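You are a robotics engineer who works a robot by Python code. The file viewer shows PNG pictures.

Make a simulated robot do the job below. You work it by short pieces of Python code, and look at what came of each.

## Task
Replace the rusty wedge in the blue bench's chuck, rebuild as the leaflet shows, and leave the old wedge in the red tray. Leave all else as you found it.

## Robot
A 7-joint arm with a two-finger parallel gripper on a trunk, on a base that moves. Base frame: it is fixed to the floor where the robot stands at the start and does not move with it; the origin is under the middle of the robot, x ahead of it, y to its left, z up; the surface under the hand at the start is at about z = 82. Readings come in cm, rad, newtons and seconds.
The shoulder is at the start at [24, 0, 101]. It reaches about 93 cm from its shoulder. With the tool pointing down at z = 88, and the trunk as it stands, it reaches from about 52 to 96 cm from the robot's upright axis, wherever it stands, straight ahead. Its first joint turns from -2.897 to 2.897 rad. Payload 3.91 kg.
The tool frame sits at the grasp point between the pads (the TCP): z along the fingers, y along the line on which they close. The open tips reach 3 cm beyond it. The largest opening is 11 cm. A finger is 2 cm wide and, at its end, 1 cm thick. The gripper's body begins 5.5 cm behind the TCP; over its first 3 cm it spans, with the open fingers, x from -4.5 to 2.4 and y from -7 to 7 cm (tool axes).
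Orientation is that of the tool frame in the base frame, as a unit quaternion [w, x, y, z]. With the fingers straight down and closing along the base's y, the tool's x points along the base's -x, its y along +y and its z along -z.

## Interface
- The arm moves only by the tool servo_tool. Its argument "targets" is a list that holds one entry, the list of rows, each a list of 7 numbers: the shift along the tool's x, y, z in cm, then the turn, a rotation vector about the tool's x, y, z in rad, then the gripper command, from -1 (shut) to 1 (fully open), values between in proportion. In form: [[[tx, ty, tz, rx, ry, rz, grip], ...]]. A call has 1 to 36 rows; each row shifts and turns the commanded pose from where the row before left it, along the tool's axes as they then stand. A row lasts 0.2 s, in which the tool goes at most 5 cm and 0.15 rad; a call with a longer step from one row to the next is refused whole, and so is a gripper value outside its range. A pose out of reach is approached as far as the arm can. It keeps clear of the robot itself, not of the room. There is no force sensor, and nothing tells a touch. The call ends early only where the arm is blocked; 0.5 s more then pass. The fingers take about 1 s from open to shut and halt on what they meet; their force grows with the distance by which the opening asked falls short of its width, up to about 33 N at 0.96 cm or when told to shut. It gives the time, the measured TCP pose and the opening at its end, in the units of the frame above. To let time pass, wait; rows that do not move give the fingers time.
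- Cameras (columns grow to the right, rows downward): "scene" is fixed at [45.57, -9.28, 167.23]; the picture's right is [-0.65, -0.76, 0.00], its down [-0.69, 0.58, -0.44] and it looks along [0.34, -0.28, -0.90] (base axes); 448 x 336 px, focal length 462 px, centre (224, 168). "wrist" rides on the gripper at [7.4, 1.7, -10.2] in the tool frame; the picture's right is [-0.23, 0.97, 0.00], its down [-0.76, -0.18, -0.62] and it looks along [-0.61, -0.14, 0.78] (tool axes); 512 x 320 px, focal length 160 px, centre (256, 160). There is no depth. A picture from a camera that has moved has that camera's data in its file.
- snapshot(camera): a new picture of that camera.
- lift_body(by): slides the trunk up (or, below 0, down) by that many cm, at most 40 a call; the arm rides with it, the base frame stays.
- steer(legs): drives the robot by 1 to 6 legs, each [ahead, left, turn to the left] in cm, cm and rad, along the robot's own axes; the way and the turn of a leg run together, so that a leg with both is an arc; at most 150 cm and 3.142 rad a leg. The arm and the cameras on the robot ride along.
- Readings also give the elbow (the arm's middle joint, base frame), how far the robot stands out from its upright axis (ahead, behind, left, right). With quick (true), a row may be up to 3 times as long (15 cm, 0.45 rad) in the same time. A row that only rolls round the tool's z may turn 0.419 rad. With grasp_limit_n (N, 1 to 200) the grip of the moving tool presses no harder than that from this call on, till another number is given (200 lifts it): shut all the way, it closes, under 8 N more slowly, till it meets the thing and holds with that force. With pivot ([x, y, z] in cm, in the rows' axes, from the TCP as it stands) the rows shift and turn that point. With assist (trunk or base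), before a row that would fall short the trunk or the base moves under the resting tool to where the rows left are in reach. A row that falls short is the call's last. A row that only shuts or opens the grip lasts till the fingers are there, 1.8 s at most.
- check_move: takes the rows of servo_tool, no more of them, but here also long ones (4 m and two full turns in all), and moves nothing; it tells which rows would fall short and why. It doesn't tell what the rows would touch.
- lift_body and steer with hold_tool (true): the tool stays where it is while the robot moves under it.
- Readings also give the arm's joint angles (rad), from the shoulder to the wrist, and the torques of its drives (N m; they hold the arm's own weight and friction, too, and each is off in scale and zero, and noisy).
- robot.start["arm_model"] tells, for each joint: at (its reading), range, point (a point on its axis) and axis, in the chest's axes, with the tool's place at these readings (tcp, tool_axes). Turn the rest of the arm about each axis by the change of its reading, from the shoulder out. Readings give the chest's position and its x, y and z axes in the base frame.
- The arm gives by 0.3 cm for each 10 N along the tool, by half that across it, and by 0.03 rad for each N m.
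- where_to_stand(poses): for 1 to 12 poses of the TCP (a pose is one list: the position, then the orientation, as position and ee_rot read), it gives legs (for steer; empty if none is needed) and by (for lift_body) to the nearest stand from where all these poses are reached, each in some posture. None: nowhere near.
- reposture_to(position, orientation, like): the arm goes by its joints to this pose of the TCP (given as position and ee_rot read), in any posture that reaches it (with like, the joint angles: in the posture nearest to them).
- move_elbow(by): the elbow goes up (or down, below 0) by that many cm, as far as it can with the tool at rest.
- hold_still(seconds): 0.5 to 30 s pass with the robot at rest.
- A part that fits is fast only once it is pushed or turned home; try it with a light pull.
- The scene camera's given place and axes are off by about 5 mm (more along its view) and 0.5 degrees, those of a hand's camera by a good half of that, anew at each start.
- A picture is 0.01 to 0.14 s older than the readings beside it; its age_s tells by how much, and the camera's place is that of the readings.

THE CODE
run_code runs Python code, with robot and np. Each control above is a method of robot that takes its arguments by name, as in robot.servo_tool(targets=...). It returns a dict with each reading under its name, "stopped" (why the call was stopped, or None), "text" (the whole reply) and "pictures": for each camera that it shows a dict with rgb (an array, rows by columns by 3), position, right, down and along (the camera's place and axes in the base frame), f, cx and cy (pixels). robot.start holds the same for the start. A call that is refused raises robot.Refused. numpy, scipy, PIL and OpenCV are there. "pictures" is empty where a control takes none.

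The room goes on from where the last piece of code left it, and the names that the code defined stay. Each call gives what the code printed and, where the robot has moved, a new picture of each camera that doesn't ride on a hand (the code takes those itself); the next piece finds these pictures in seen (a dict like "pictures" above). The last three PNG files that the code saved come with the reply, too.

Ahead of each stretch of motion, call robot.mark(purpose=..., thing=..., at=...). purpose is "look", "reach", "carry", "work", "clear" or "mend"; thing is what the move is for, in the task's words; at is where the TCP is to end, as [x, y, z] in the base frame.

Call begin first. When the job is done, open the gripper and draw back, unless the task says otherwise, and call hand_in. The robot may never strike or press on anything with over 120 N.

Request:
begin()

```text
The code runs in /workdir/runs/start0.
time: 0.0
position: [54.83, -9.31, 103.13]
ee_rot: [0.0, 0.0, 1.0, 0.001]
gripper_width: 11.0
joint angles: [-0.833, 1.772, 0.979, 2.187, 1.038, 1.906, 1.634]
joint torques: [0.26, 11.28, -6.39, -3.1, -0.03, 0.06, 0.04]
elbow: [49.77, 24.28, 109.98]
trunk travel left (down, up): [-52.5, 15.7]
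robot x, y, heading: [-0.26, 0.02, 0.002]
stands out: [59.7, 34.0, 34.0, 34.0]
chest position: [14.0, 0.09, 101.09]
chest axes: [[1.0, 0.0, 0.0], [0.0, 1.0, 0.0], [0.0, 0.0, 1.0]]
at 0 s; pictures: scene
```

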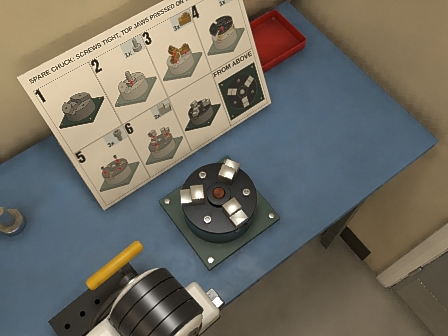

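```python
from PIL import Image
import json
print({k:v for k,v in robot.start.items() if k not in ('pictures',)})
s=robot.snapshot(camera='scene'); w=robot.snapshot(camera='wrist')
print(s['text']); print(w['text'])
S=s['pictures']['scene']; W=w['pictures']['wrist']
for P in (S,W): print({k:v for k,v in P.items() if k!='rgb'})
Image.fromarray(S['rgb']).resize((1344,1008),Image.LANCZOS).save('s.png')
Image.fromarray(W['rgb']).resize((1536,960),Image.LANCZOS).save('w.png')
Image.fromarray(S['rgb']).crop((10,0,280,215)).resize((1620,1290),Image.BICUBIC).save('l.png')
```

```text
{'stopped': None, 'text': 'time: 0.0\nposition: [54.83, -9.31, 103.13]\nee_rot: [0.0, 0.0, 1.0, 0.001]\ngripper_width: 11.0\njoint angles: [-0.833, 1.772, 0.979, 2.187, 1.038, 1.906, 1.634]\njoint torques: [0.26, 11.28, -6.39, -3.1, -0.03, 0.06, 0.04]\nelbow: [49.77, 24.28, 109.98]\ntrunk travel left (down, up): [-52.5, 15.7]\nrobot x, y, heading: [-0.26, 0.02, 0.002]\nstands out: [59.7, 34.0, 34.0, 34.0]\nchest position: [14.0, 0.09, 101.09]\nchest axes: [[1.0, 0.0, 0.0], [0.0, 1.0, 0.0], [0.0, 0.0, 1.0]]', 'time': 0.0, 'position': [54.83, -9.31, 103.13], 'ee_rot': [0.0, 0.0, 1.0, 0.001], 'gripper_width': 11.0, 'joint angles': [-0.833, 1.772, 0.979, 2.187, 1.038, 1.906, 1.634], 'joint torques': [0.26, 11.28, -6.39, -3.1, -0.03, 0.06, 0.04], 'elbow': [49.77, 24.28, 109.98], 'trunk travel left (down, up)': [-52.5, 15.7], 'robot x, y, heading': [-0.26, 0.02, 0.002], 'stands out': [59.7, 34.0, 34.0, 34.0], 'chest position': [14.0, 0.09, 101.09], 'chest axes': [[1.0, 0.0, 0.0], [0.0, 1.0, 0.0], [0.0, 0.0, 1.0]], 'arm_model': {'at': [-0.83287, 1.77221, 0.97948, 2.1869, 1.03934, 1.90677, 1.6331], 'range': [[-2.86234, 2.86234], [-1.15192, 2.16421], [-2.56563, 2.56563], [0.03491, 2.56563], [-2.86234, 2.86234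], [-2.00713, 2.00713], [-3.00197, 3.00197]], 'point': [[10.0, 0.0, 10.0], [10.0, 0.0, 0.0], [17.12, 7.83, 2.16], [35.63, 23.83, 9.13], [39.31, 13.76, 14.62], [40.76, -9.3, 22.71], [40.76, -9.3, 15.71]], 'axis': [[0.0, 0.0, -1.0], [0.7399, -0.6728, 0.0], [0.6592, 0.7249, 0.2], [0.5242, -0.2522, -0.8134], [0.0591, -0.9421, 0.3302], [0.998, 0.0628, 0.0006], [0.0006, -0.0006, -1.0]], 'slides': [False, False, False, False, False, False, False], 'tcp': [40.77, -9.31, 2.21], 'tool_axes': [[-1.0, -0.0005, -0.0006], [-0.0005, 1.0, -0.0006], [0.0006, -0.0006, -1.0]]}}
taken
taken
{'position': array([ 45.57,  -9.28, 167.23]), 'right': array([-0.6451, -0.7641,  0.    ]), 'down': array([-0.6862,  0.5794, -0.4399]), 'along': array([ 0.3361, -0.2838, -0.8981]), 'f': 461.6, 'cx': 224.0, 'cy': 168.0, 'age_s': 0.064}
{'position': array([ 47.36,  -7.42, 113.39]), 'right': array([0.2258, 0.9742, 0.0016]), 'down': array([ 0.761 , -0.1773,  0.6241]), 'along': array([ 0.6083, -0.1397, -0.7814]), 'f': 159.7, 'cx': 256.0, 'cy': 160.0, 'age_s': 0.094}
at 0 s; pictures: s.png, w.png, l.png
```

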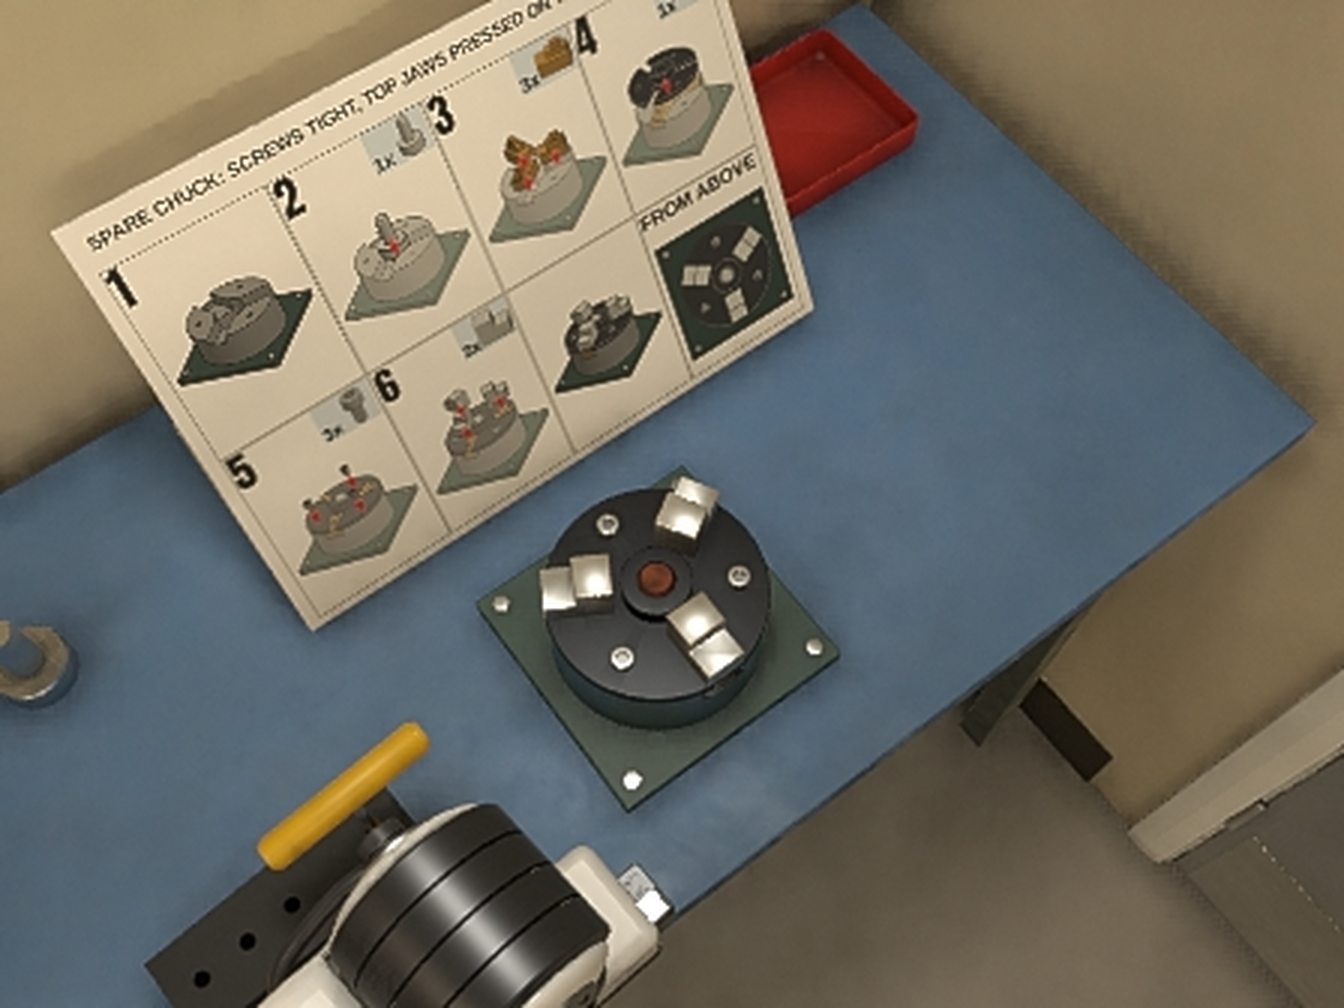

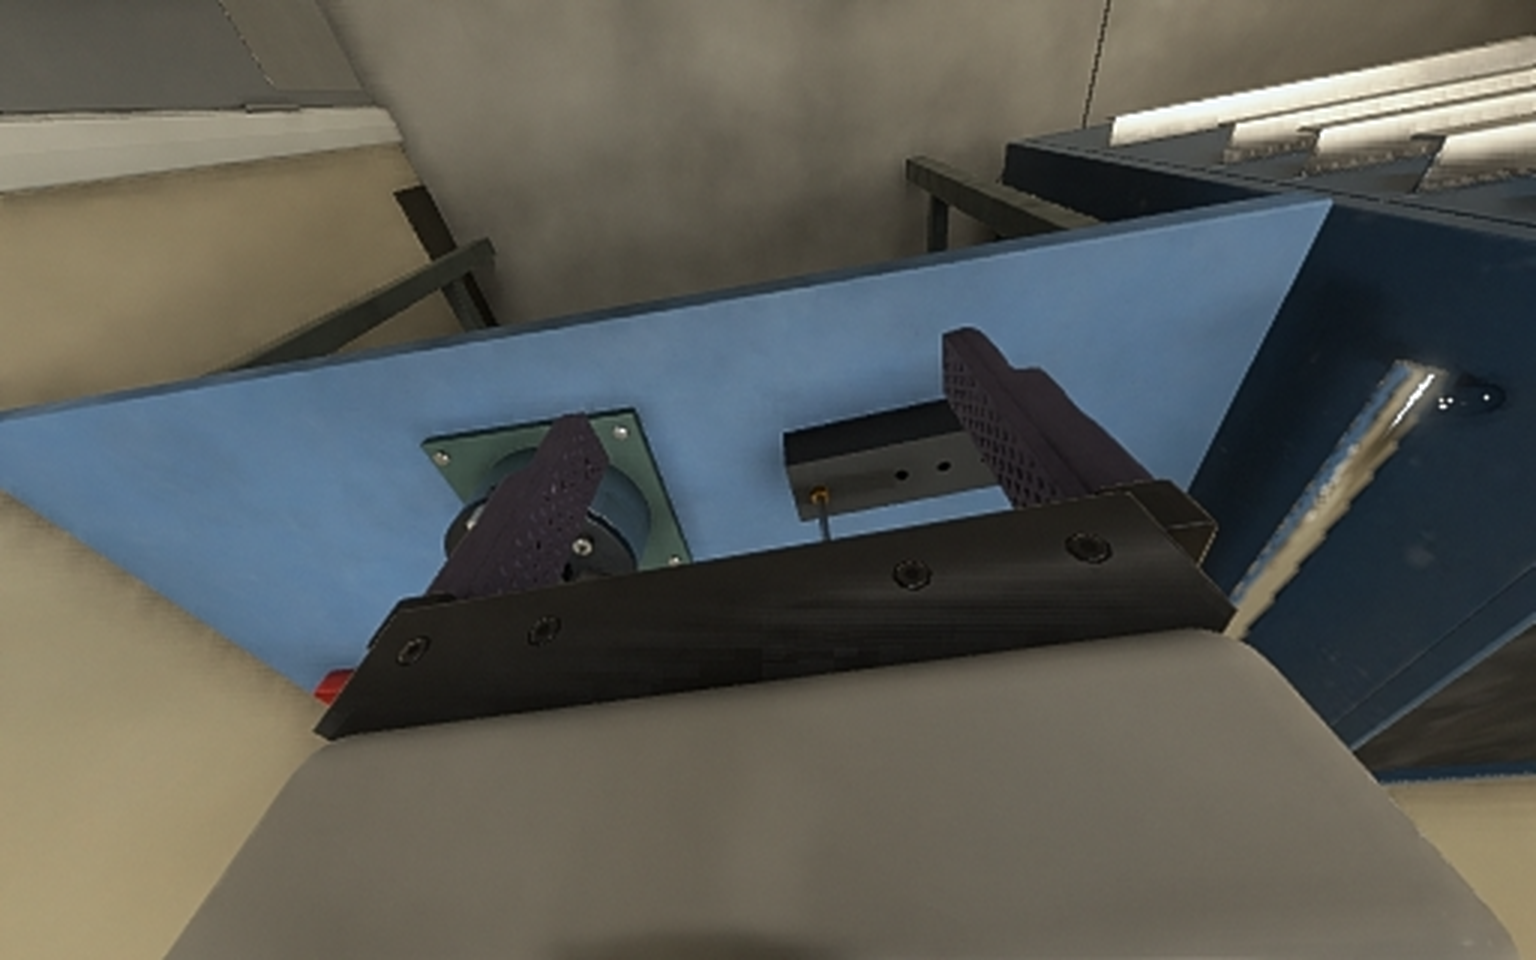

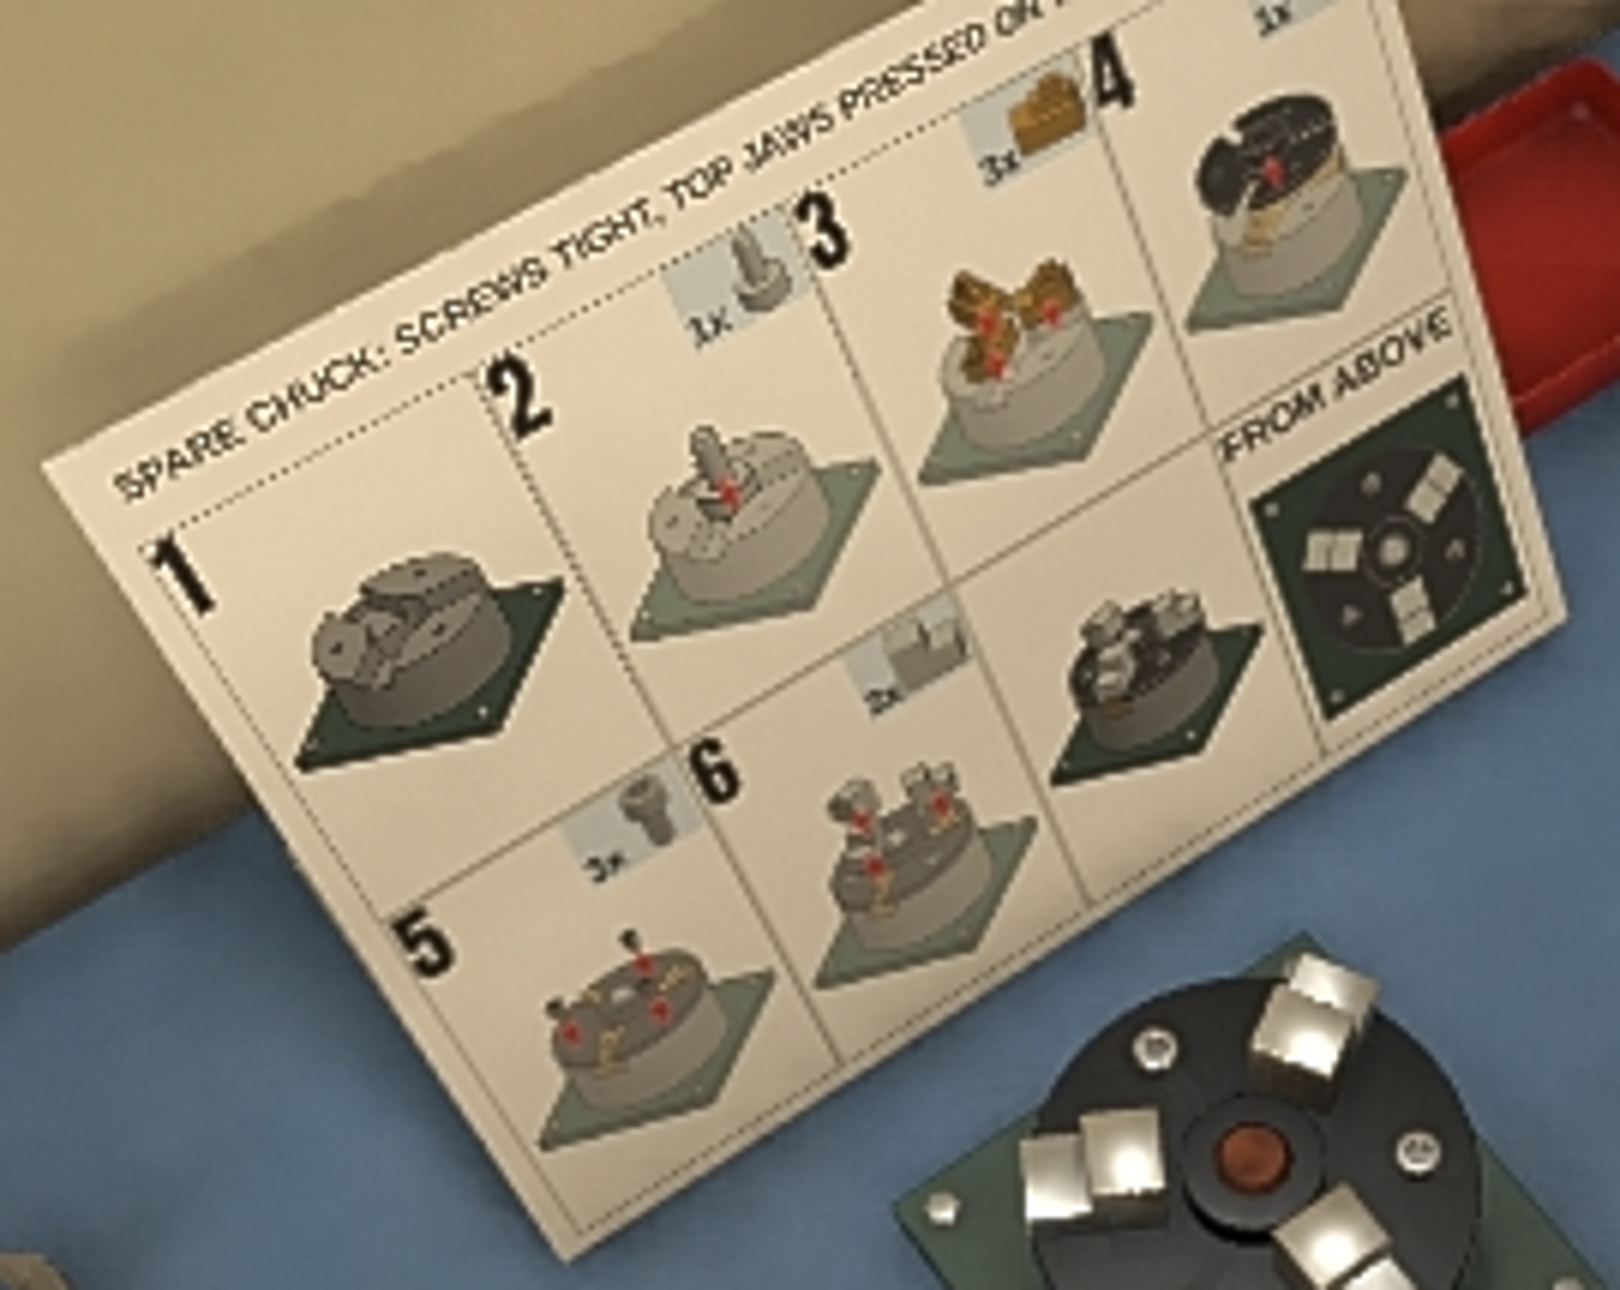

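```python
import cv2
from scipy.spatial.transform import Rotation as Rot
np.set_printoptions(precision=2,suppress=True,linewidth=150)
def ray(P,u,v):
    d=np.array(P['along'])+(u-P['cx'])/P['f']*np.array(P['right'])+(v-P['cy'])/P['f']*np.array(P['down'])
    return d/np.linalg.norm(d)
def bp(P,u,v,z):
    d=ray(P,u,v); o=np.array(P['position']); return o+d*(z-o[2])/d[2]
def proj(P,X):
    r=np.array(X,float)-np.array(P['position']); a=r@np.array(P['along'])
    return np.stack([P['cx']+P['f']*(r@np.array(P['right']))/a,P['cy']+P['f']*(r@np.array(P['down']))/a],-1)
def tri(obs):
    A=np.zeros((3,3));b=np.zeros(3)
    for P,u,v in obs:
        d=ray(P,u,v);M=np.eye(3)-np.outer(d,d);A+=M;b+=M@np.array(P['position'])
    X=np.linalg.solve(A,b)
    return X,[np.round(proj(P,X)-[u,v],1) for P,u,v in obs]
def crop(P,u0,v0,u1,v1,k,name,grid=10,gam=1.0):
    im=P['rgb'].astype(float)/255
    im=(im**gam*255).astype(np.uint8)
    M=np.array([[k,0,-u0*k+0.5*k-0.5],[0,k,-v0*k+0.5*k-0.5]],float)
    o=cv2.warpAffine(im,M,(int((u1-u0)*k),int((v1-v0)*k)),flags=cv2.INTER_CUBIC)
    if grid:
        for u in range(int(np.ceil(u0/grid)*grid),int(u1),grid):
            x=int((u-u0)*k);cv2.line(o,(x,0),(x,8),(255,255,0),1);cv2.putText(o,str(u),(x+2,20),0,0.4,(255,255,0),1)
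        for v in range(int(np.ceil(v0/grid)*grid),int(v1),grid):
            y=int((v-v0)*k);cv2.line(o,(0,y),(8,y),(255,255,0),1);cv2.putText(o,str(v),(10,y+4),0,0.4,(255,255,0),1)
    if name: Image.fromarray(o).save(name)
    return o
def ortho(P,x0,x1,y0,y1,z,k,name=None,gam=1.0,step=1):
    # up=+x, left=+y
    xs=x1-(np.arange(int((x1-x0)*k))+.5)/k; ys=y1-(np.arange(int((y1-y0)*k))+.5)/k
    X=np.stack(list(np.meshgrid(xs,ys,indexing='ij'))+[np.full((len(xs),len(ys)),z)],-1)
    uv=proj(P,X).astype(np.float32)-0.5
    im=((P['rgb'].astype(float)/255)**gam*255).astype(np.uint8)
    o=cv2.remap(im,uv[...,0],uv[...,1],cv2.INTER_CUBIC)
    for x in np.arange(np.ceil(x0/step)*step,x1,step):
        r=int((x1-x)*k);cv2.line(o,(0,r),(8,r),(255,255,0),1);cv2.putText(o,'%g'%x,(10,r+4),0,0.4,(255,255,0),1)
    for y in np.arange(np.ceil(y0/step)*step,y1,step):
        c=int((y1-y)*k);cv2.line(o,(c,0),(c,8),(255,255,0),1);cv2.putText(o,'%g'%y,(c-8,20),0,0.4,(255,255,0),1)
    if name: Image.fromarray(o).save(name)
    return o
S0,W0=S,W
ortho(S,40,110,-75,25,82,13,'o.png',step=5)
crop(S,150,145,290,280,9,'c.png')
# leaflet rectified
src=np.float32([[17,77.5],[237,-16],[272,103],[105,210]]);dst=np.float32([[0,0],[1600,0],[1600,1100],[0,1100]])
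Image.fromarray(cv2.warpPerspective(S['rgb'],cv2.getPerspectiveTransform(src,dst),(1600,1100),flags=cv2.INTER_LANCZOS4)).save('l.png')
print(tri([(S,631/3,780/3),(W,620/3,433/3)]),tri([(S,814/3,648/3),(W,443/3,457/3)]),tri([(S,501/3,604/3),(W,674/3,560/3)]),tri([(S,622/3,657/3),(W,582/3,546/3)]))
print(tri([(S,292/3,904/3),(W,901/3,475/3)]),tri([(S,248/3,941/3),(W,943/3,466/3)]))
```

```text
(array([ 63.67, -21.79,  84.27]), [array([2.1, 0.3]), array([1.6, 0.9])]) (array([ 62.83, -36.05,  83.91]), [array([1.4, 0.6]), array([1.2, 0.9])]) (array([ 78.36, -23.03,  83.28]), [array([ 2.6, -0.3]), array([1.8, 0.5])]) (array([ 68.35, -25.15,  90.33]), [array([2. , 0.2]), array([1.7, 0.7])])
(array([70.7 , -2.3 , 85.62]), [array([ 2. , -1.9]), array([ 2. , -0.5])]) (array([70.73,  0.79, 85.33]), [array([ 1.8, -2.2]), array([ 2. , -0.7])])
at 0 s; pictures: o.png, c.png, l.png
```

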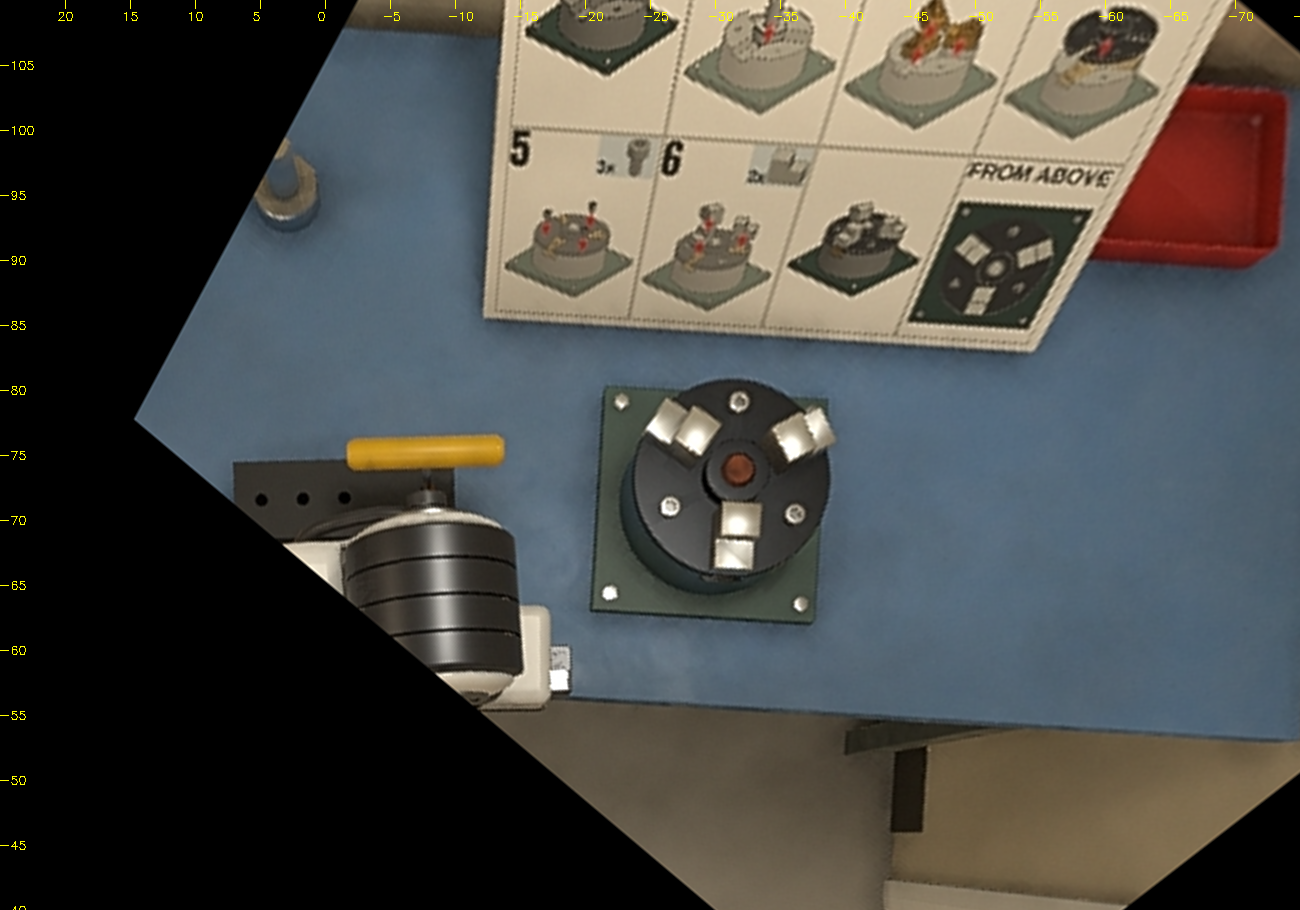

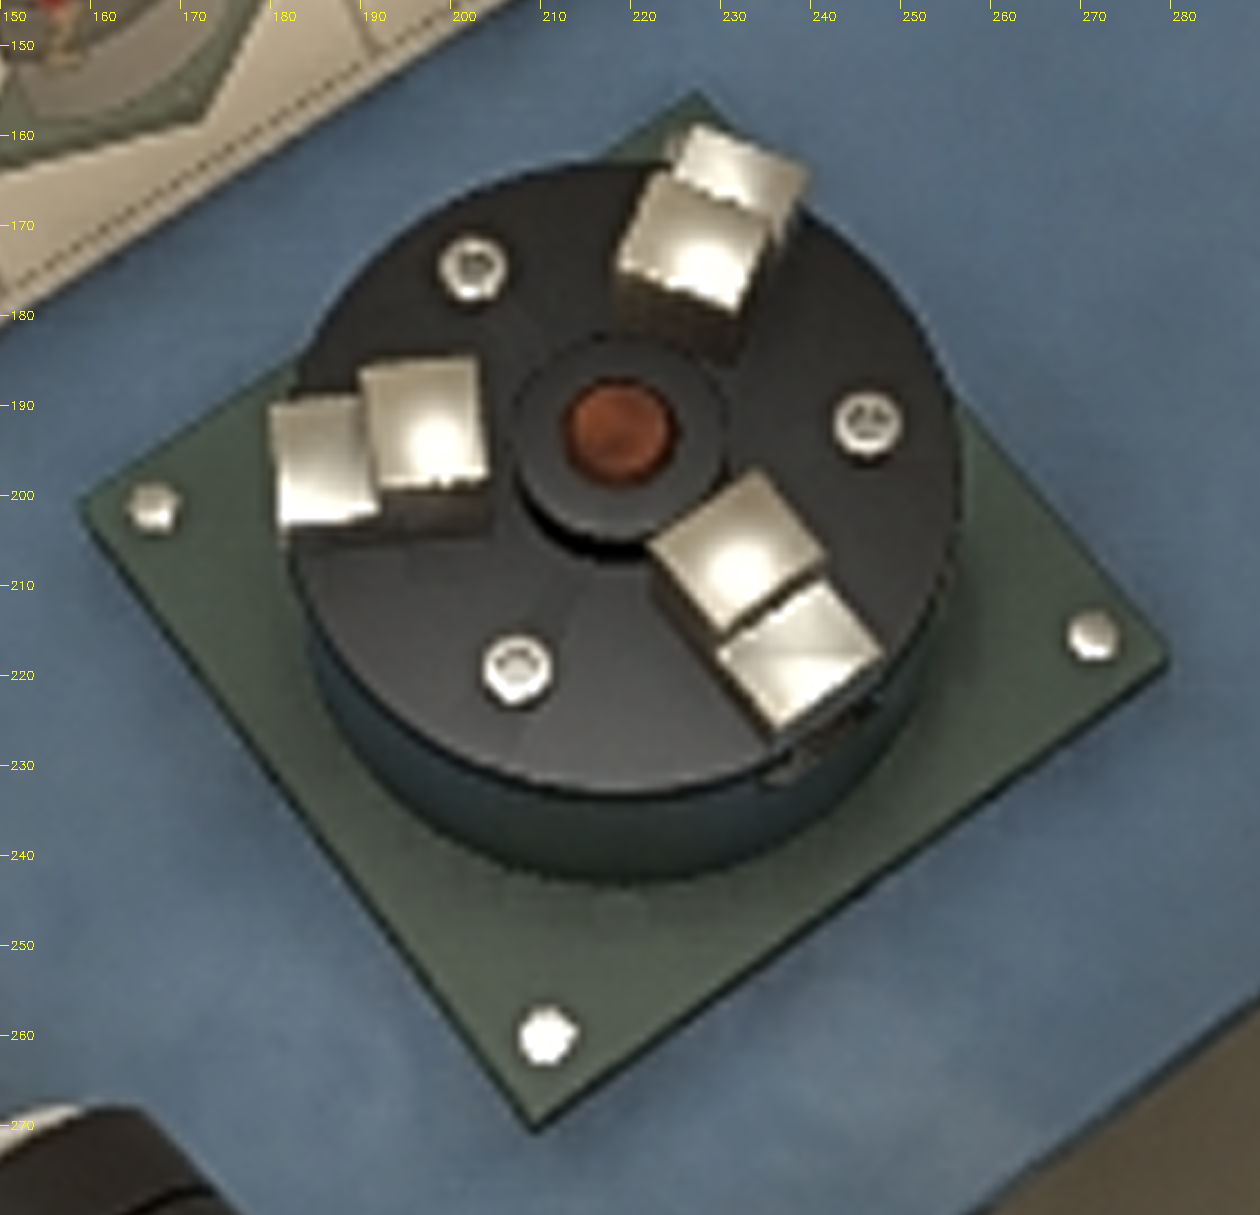

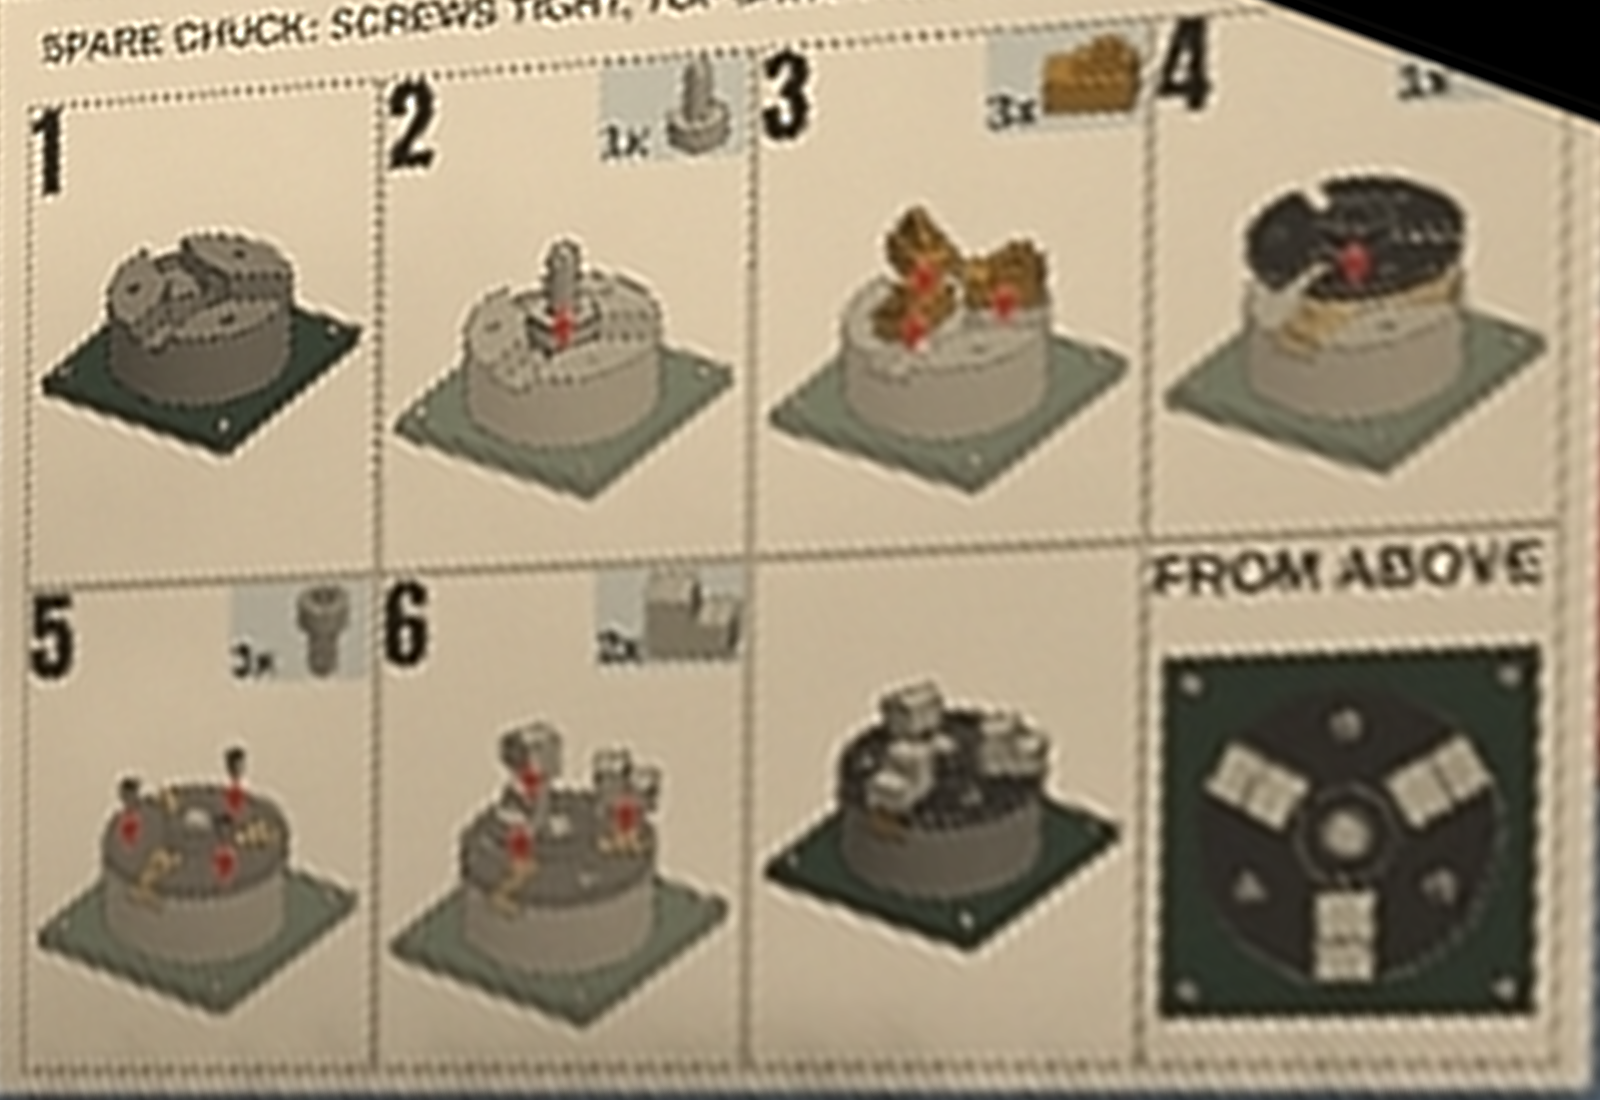

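```python
from scipy.spatial.transform import Slerp
from scipy.optimize import least_squares
D=np.pi/180
R0=Rot.from_matrix(np.diag([-1.,1,-1]))
def RY(psi): return Rot.from_euler('z',psi*D)*R0
def q2R(q): return Rot.from_quat([q[1],q[2],q[3],q[0]])
def R2q(R): x,y,z,w=R.as_quat(); return [w,x,y,z]
def yaw_of(R): m=R.as_matrix(); return np.degrees(np.arctan2(-m[1,0],-m[0,0]))
def tilt_of(R): m=R.as_matrix(); return np.degrees(m[:2,2])
def G(w): return float(np.clip(w/11*2-1,-1,1))
class St: pass
st=St(); st.r=robot.start; st.p=np.array(st.r['position']); st.R=q2R(st.r['ee_rot']); st.psi=0.; st.g=1.0
LOG=[]
def show(r=None):
    r=r or st.r; R=q2R(r['ee_rot'])
    print('t %.1f pos'%r['time'],np.array(r['position']),'d',np.array(r['position'])-st.p,'yaw %.2f'%yaw_of(R),'tilt',tilt_of(R),'w',r['gripper_width'],'stop',r['stopped'])
    print('   q',np.array(r['joint angles']),'tau',np.array(r['joint torques']),'elb',r['elbow'],'chest',r['chest position'])
def rows_from(poses,p=None,R=None):
    p=st.p.copy() if p is None else p; R=st.R if R is None else R; rows=[]
    for (p2,R2,g) in poses:
        t=R.inv().apply(np.array(p2)-p); rv=(R.inv()*R2).as_rotvec()
        t[np.abs(t)<1e-7]=0; rv[np.abs(rv)<1e-7]=0
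        rows.append([*map(float,t),*map(float,rv),float(g)]); p=np.array(p2,float); R=R2
    return rows
def send(poses,**kw):
    for i in range(0,len(poses),36):
        ch=poses[i:i+36]
        r=robot.servo_tool(targets=[rows_from(ch)],**kw); st.r=r
        st.p=np.array(ch[-1][0],float); st.R=ch[-1][1]; st.g=ch[-1][2]
        if r['stopped']:
            print('STOPPED',r['text']); break
    return r
def plan(wps,v=4.0,w=7.5,rnd=2.5,acc=1.6,vend=None):
    # wps: (x,y,z,psi,grip[,vmax]) ; rounded corners, eased speed
    pts=[np.r_[st.p,st.psi,st.g]]+[np.array(a[:5],float) for a in wps]
    vs=[(a[5] if len(a)>5 else v) for a in wps]
    def L(a,b): return max(np.linalg.norm(b[:3]-a[:3]),abs(b[3]-a[3])/w*v,1e-6)
    path=[pts[0]];vl=[]
    def line(a,b,vv):
        n=max(2,int(L(a,b)/0.05))
        for t in np.linspace(0,1,n)[1:]: path.append(a+(b-a)*t); vl.append(vv)
    cur=pts[0]
    for i in range(1,len(pts)):
        if i<len(pts)-1:
            a,b,c=pts[i-1],pts[i],pts[i+1]
            rr=rnd[i-1] if hasattr(rnd,'__len__') else rnd
            s=b+(a-b)*min(rr/L(a,b),0.5); e=b+(c-b)*min(rr/L(b,c),0.5)
            line(cur,s,vs[i-1])
            for t in np.linspace(0,1,60)[1:]:
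                path.append((1-t)**2*s+2*t*(1-t)*b+t*t*e); vl.append(min(vs[i-1] if t<.5 else vs[i],max(1.0,rr*1.2)))
            cur=e
        else: line(cur,pts[i],vs[i-1])
    path=np.array(path); ds=np.array([L(path[i],path[i+1]) for i in range(len(path)-1)])
    vv=np.r_[0,np.minimum(vl[:-1],vl[1:]),0].astype(float)
    for i in range(1,len(vv)): vv[i]=min(vv[i],np.sqrt(vv[i-1]**2+2*acc*ds[i-1]))
    for i in range(len(vv)-2,-1,-1): vv[i]=min(vv[i],np.sqrt(vv[i+1]**2+2*acc*ds[i]))
    T=np.r_[0,np.cumsum(ds/np.maximum((vv[1:]+vv[:-1])/2,1e-3))]
    n=max(1,int(np.ceil(T[-1])))
    out=np.array([np.interp(np.linspace(0,T[-1],n+1)[1:],T,path[:,k]) for k in range(5)]).T
    return out
def go(wps,check=False,quiet=False,limit=None,**kw):
    out=plan(wps,**kw); poses=[(o[:3],RY(o[3]),float(np.clip(o[4],-1,1))) for o in out]
    if check:
        c=robot.check_move(targets=[rows_from(poses[:36])]); print(len(poses),c['text']); return
    r=send(poses,**({'grasp_limit_n':limit} if limit else {})); st.psi=out[-1][3]
    if not quiet: show()
    return r
def snap(tag=''):
    P=robot.snapshot(camera='wrist')['pictures']['wrist']
    P=dict(P); P['tcp']=np.array(st.r['position']); P['R']=q2R(st.r['ee_rot']); P['tag']=tag; P['w']=st.r['gripper_width']
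    LOG.append(P); print('pic',len(LOG)-1,tag); return P
def scene(): return robot.snapshot(camera='scene')['pictures']['scene']
P=snap('start')
robot.mark(purpose='reach',thing='near top jaw',at=[66,-29,94])
go([(63.5,-27.5,102,-2,G(8))])
P=snap('approach A')
crop(P,0,0,512,320,3,'w.png',grid=50)
crop(P,176,80,336,200,9,'w2.png')
S1=scene(); crop(S1,0,0,448,336,3,'s.png',grid=50)
```

```text
pic 0 start
t 2.5 pos [ 63.71 -27.49 101.99] d [ 0.21  0.01 -0.01] yaw -1.83 tilt [0.12 0.11] w 8.4 stop None
   q [-0.32  1.94  1.32  1.7   1.17  1.75  1.71] tau [ 0.44 14.01 -8.22 -2.61 -0.1   0.08  0.07] elb [56.56, 7.13, 114.61] chest [14.0, 0.09, 101.05]
pic 1 approach A
at 2 s; pictures: scene, w.png, w2.png, s.png
```

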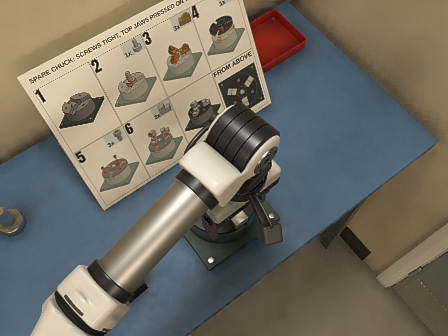

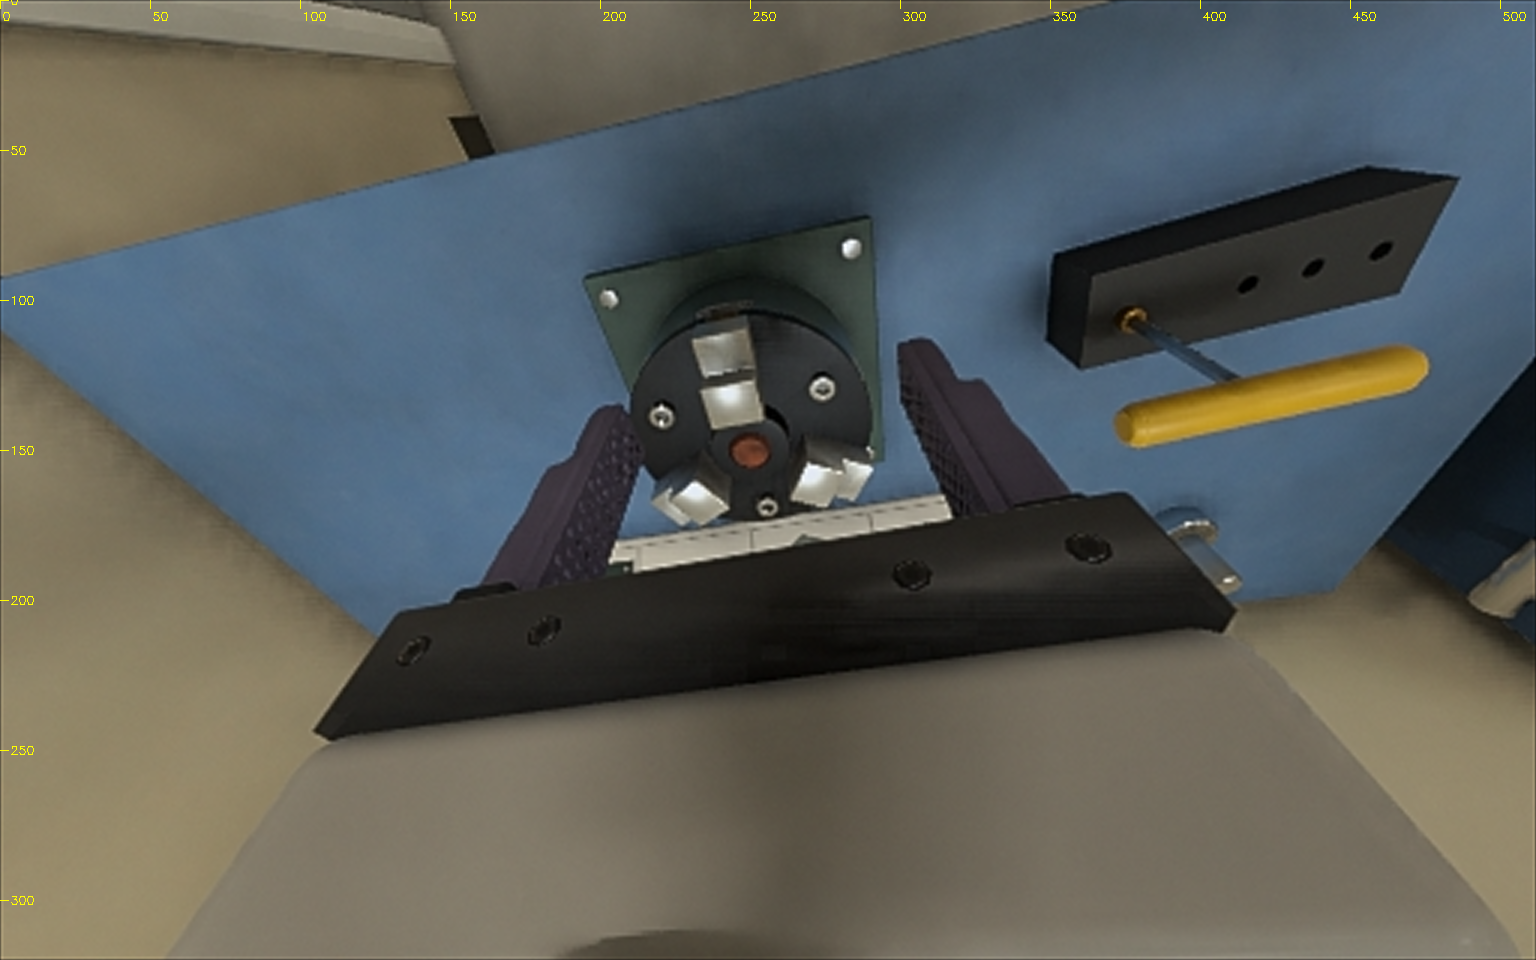

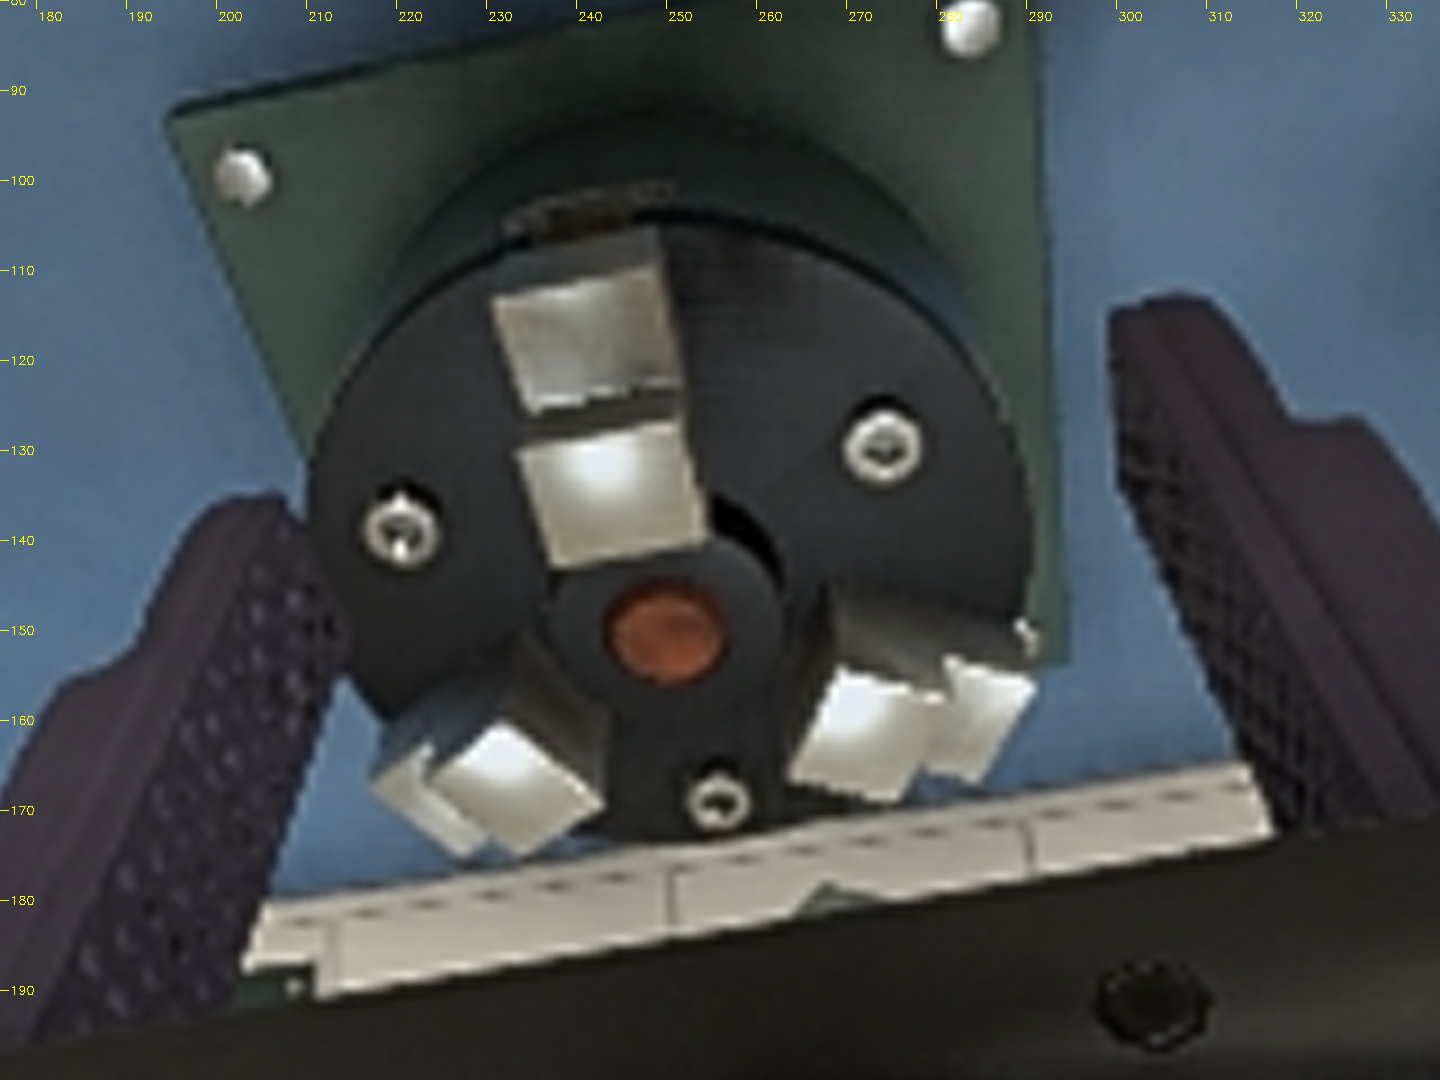

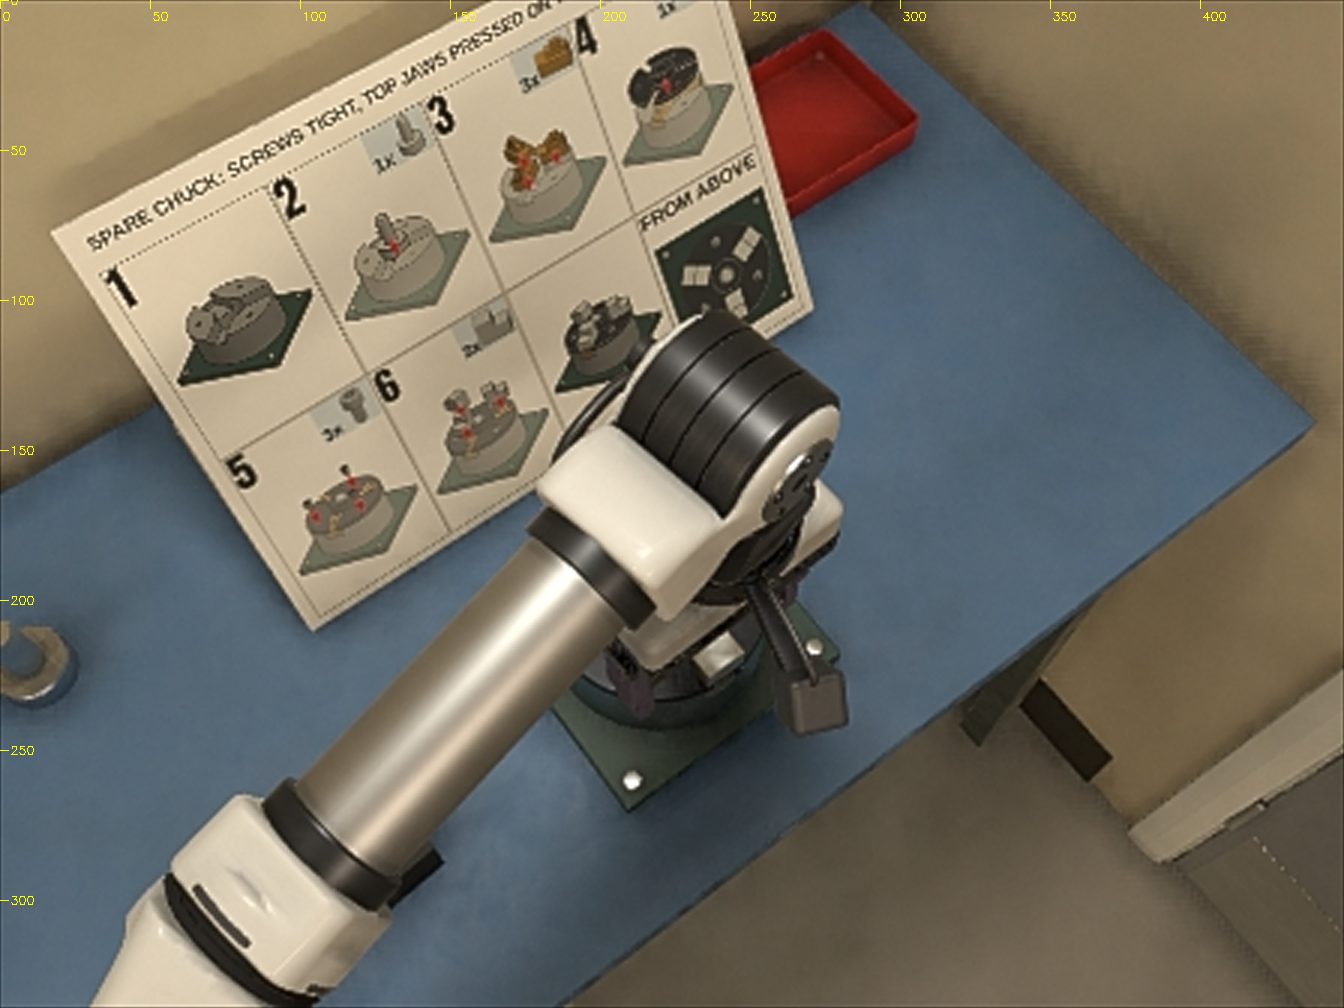

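```python
P=LOG[1]
for P in LOG:
    Rm=P['R'].inv(); print(Rm.apply(P['position']-P['tcp']),Rm.apply(P['right']),Rm.apply(P['down']),Rm.apply(P['along']),P['age_s'])
a=crop(LOG[0],130,120,240,200,9,None); b=crop(LOG[0],250,120,360,200,9,None)
Image.fromarray(np.vstack([a,b])).save('a.png')
crop(LOG[1],340,45,500,210,8,'b.png')
a=crop(S0,40,230,160,336,8,None); b=crop(S0,0,190,60,296,8,None)
Image.fromarray(np.hstack([a,b])).save('c.png')
```

```text
[  7.47   1.91 -10.26] [-0.23  0.97  0.  ] [-0.76 -0.18 -0.62] [-0.61 -0.14  0.78] 0.094
[  7.42   1.78 -10.28] [-0.23  0.97  0.  ] [-0.76 -0.18 -0.62] [-0.61 -0.14  0.78] 0.068
at 2 s; pictures: a.png, b.png, c.png
```

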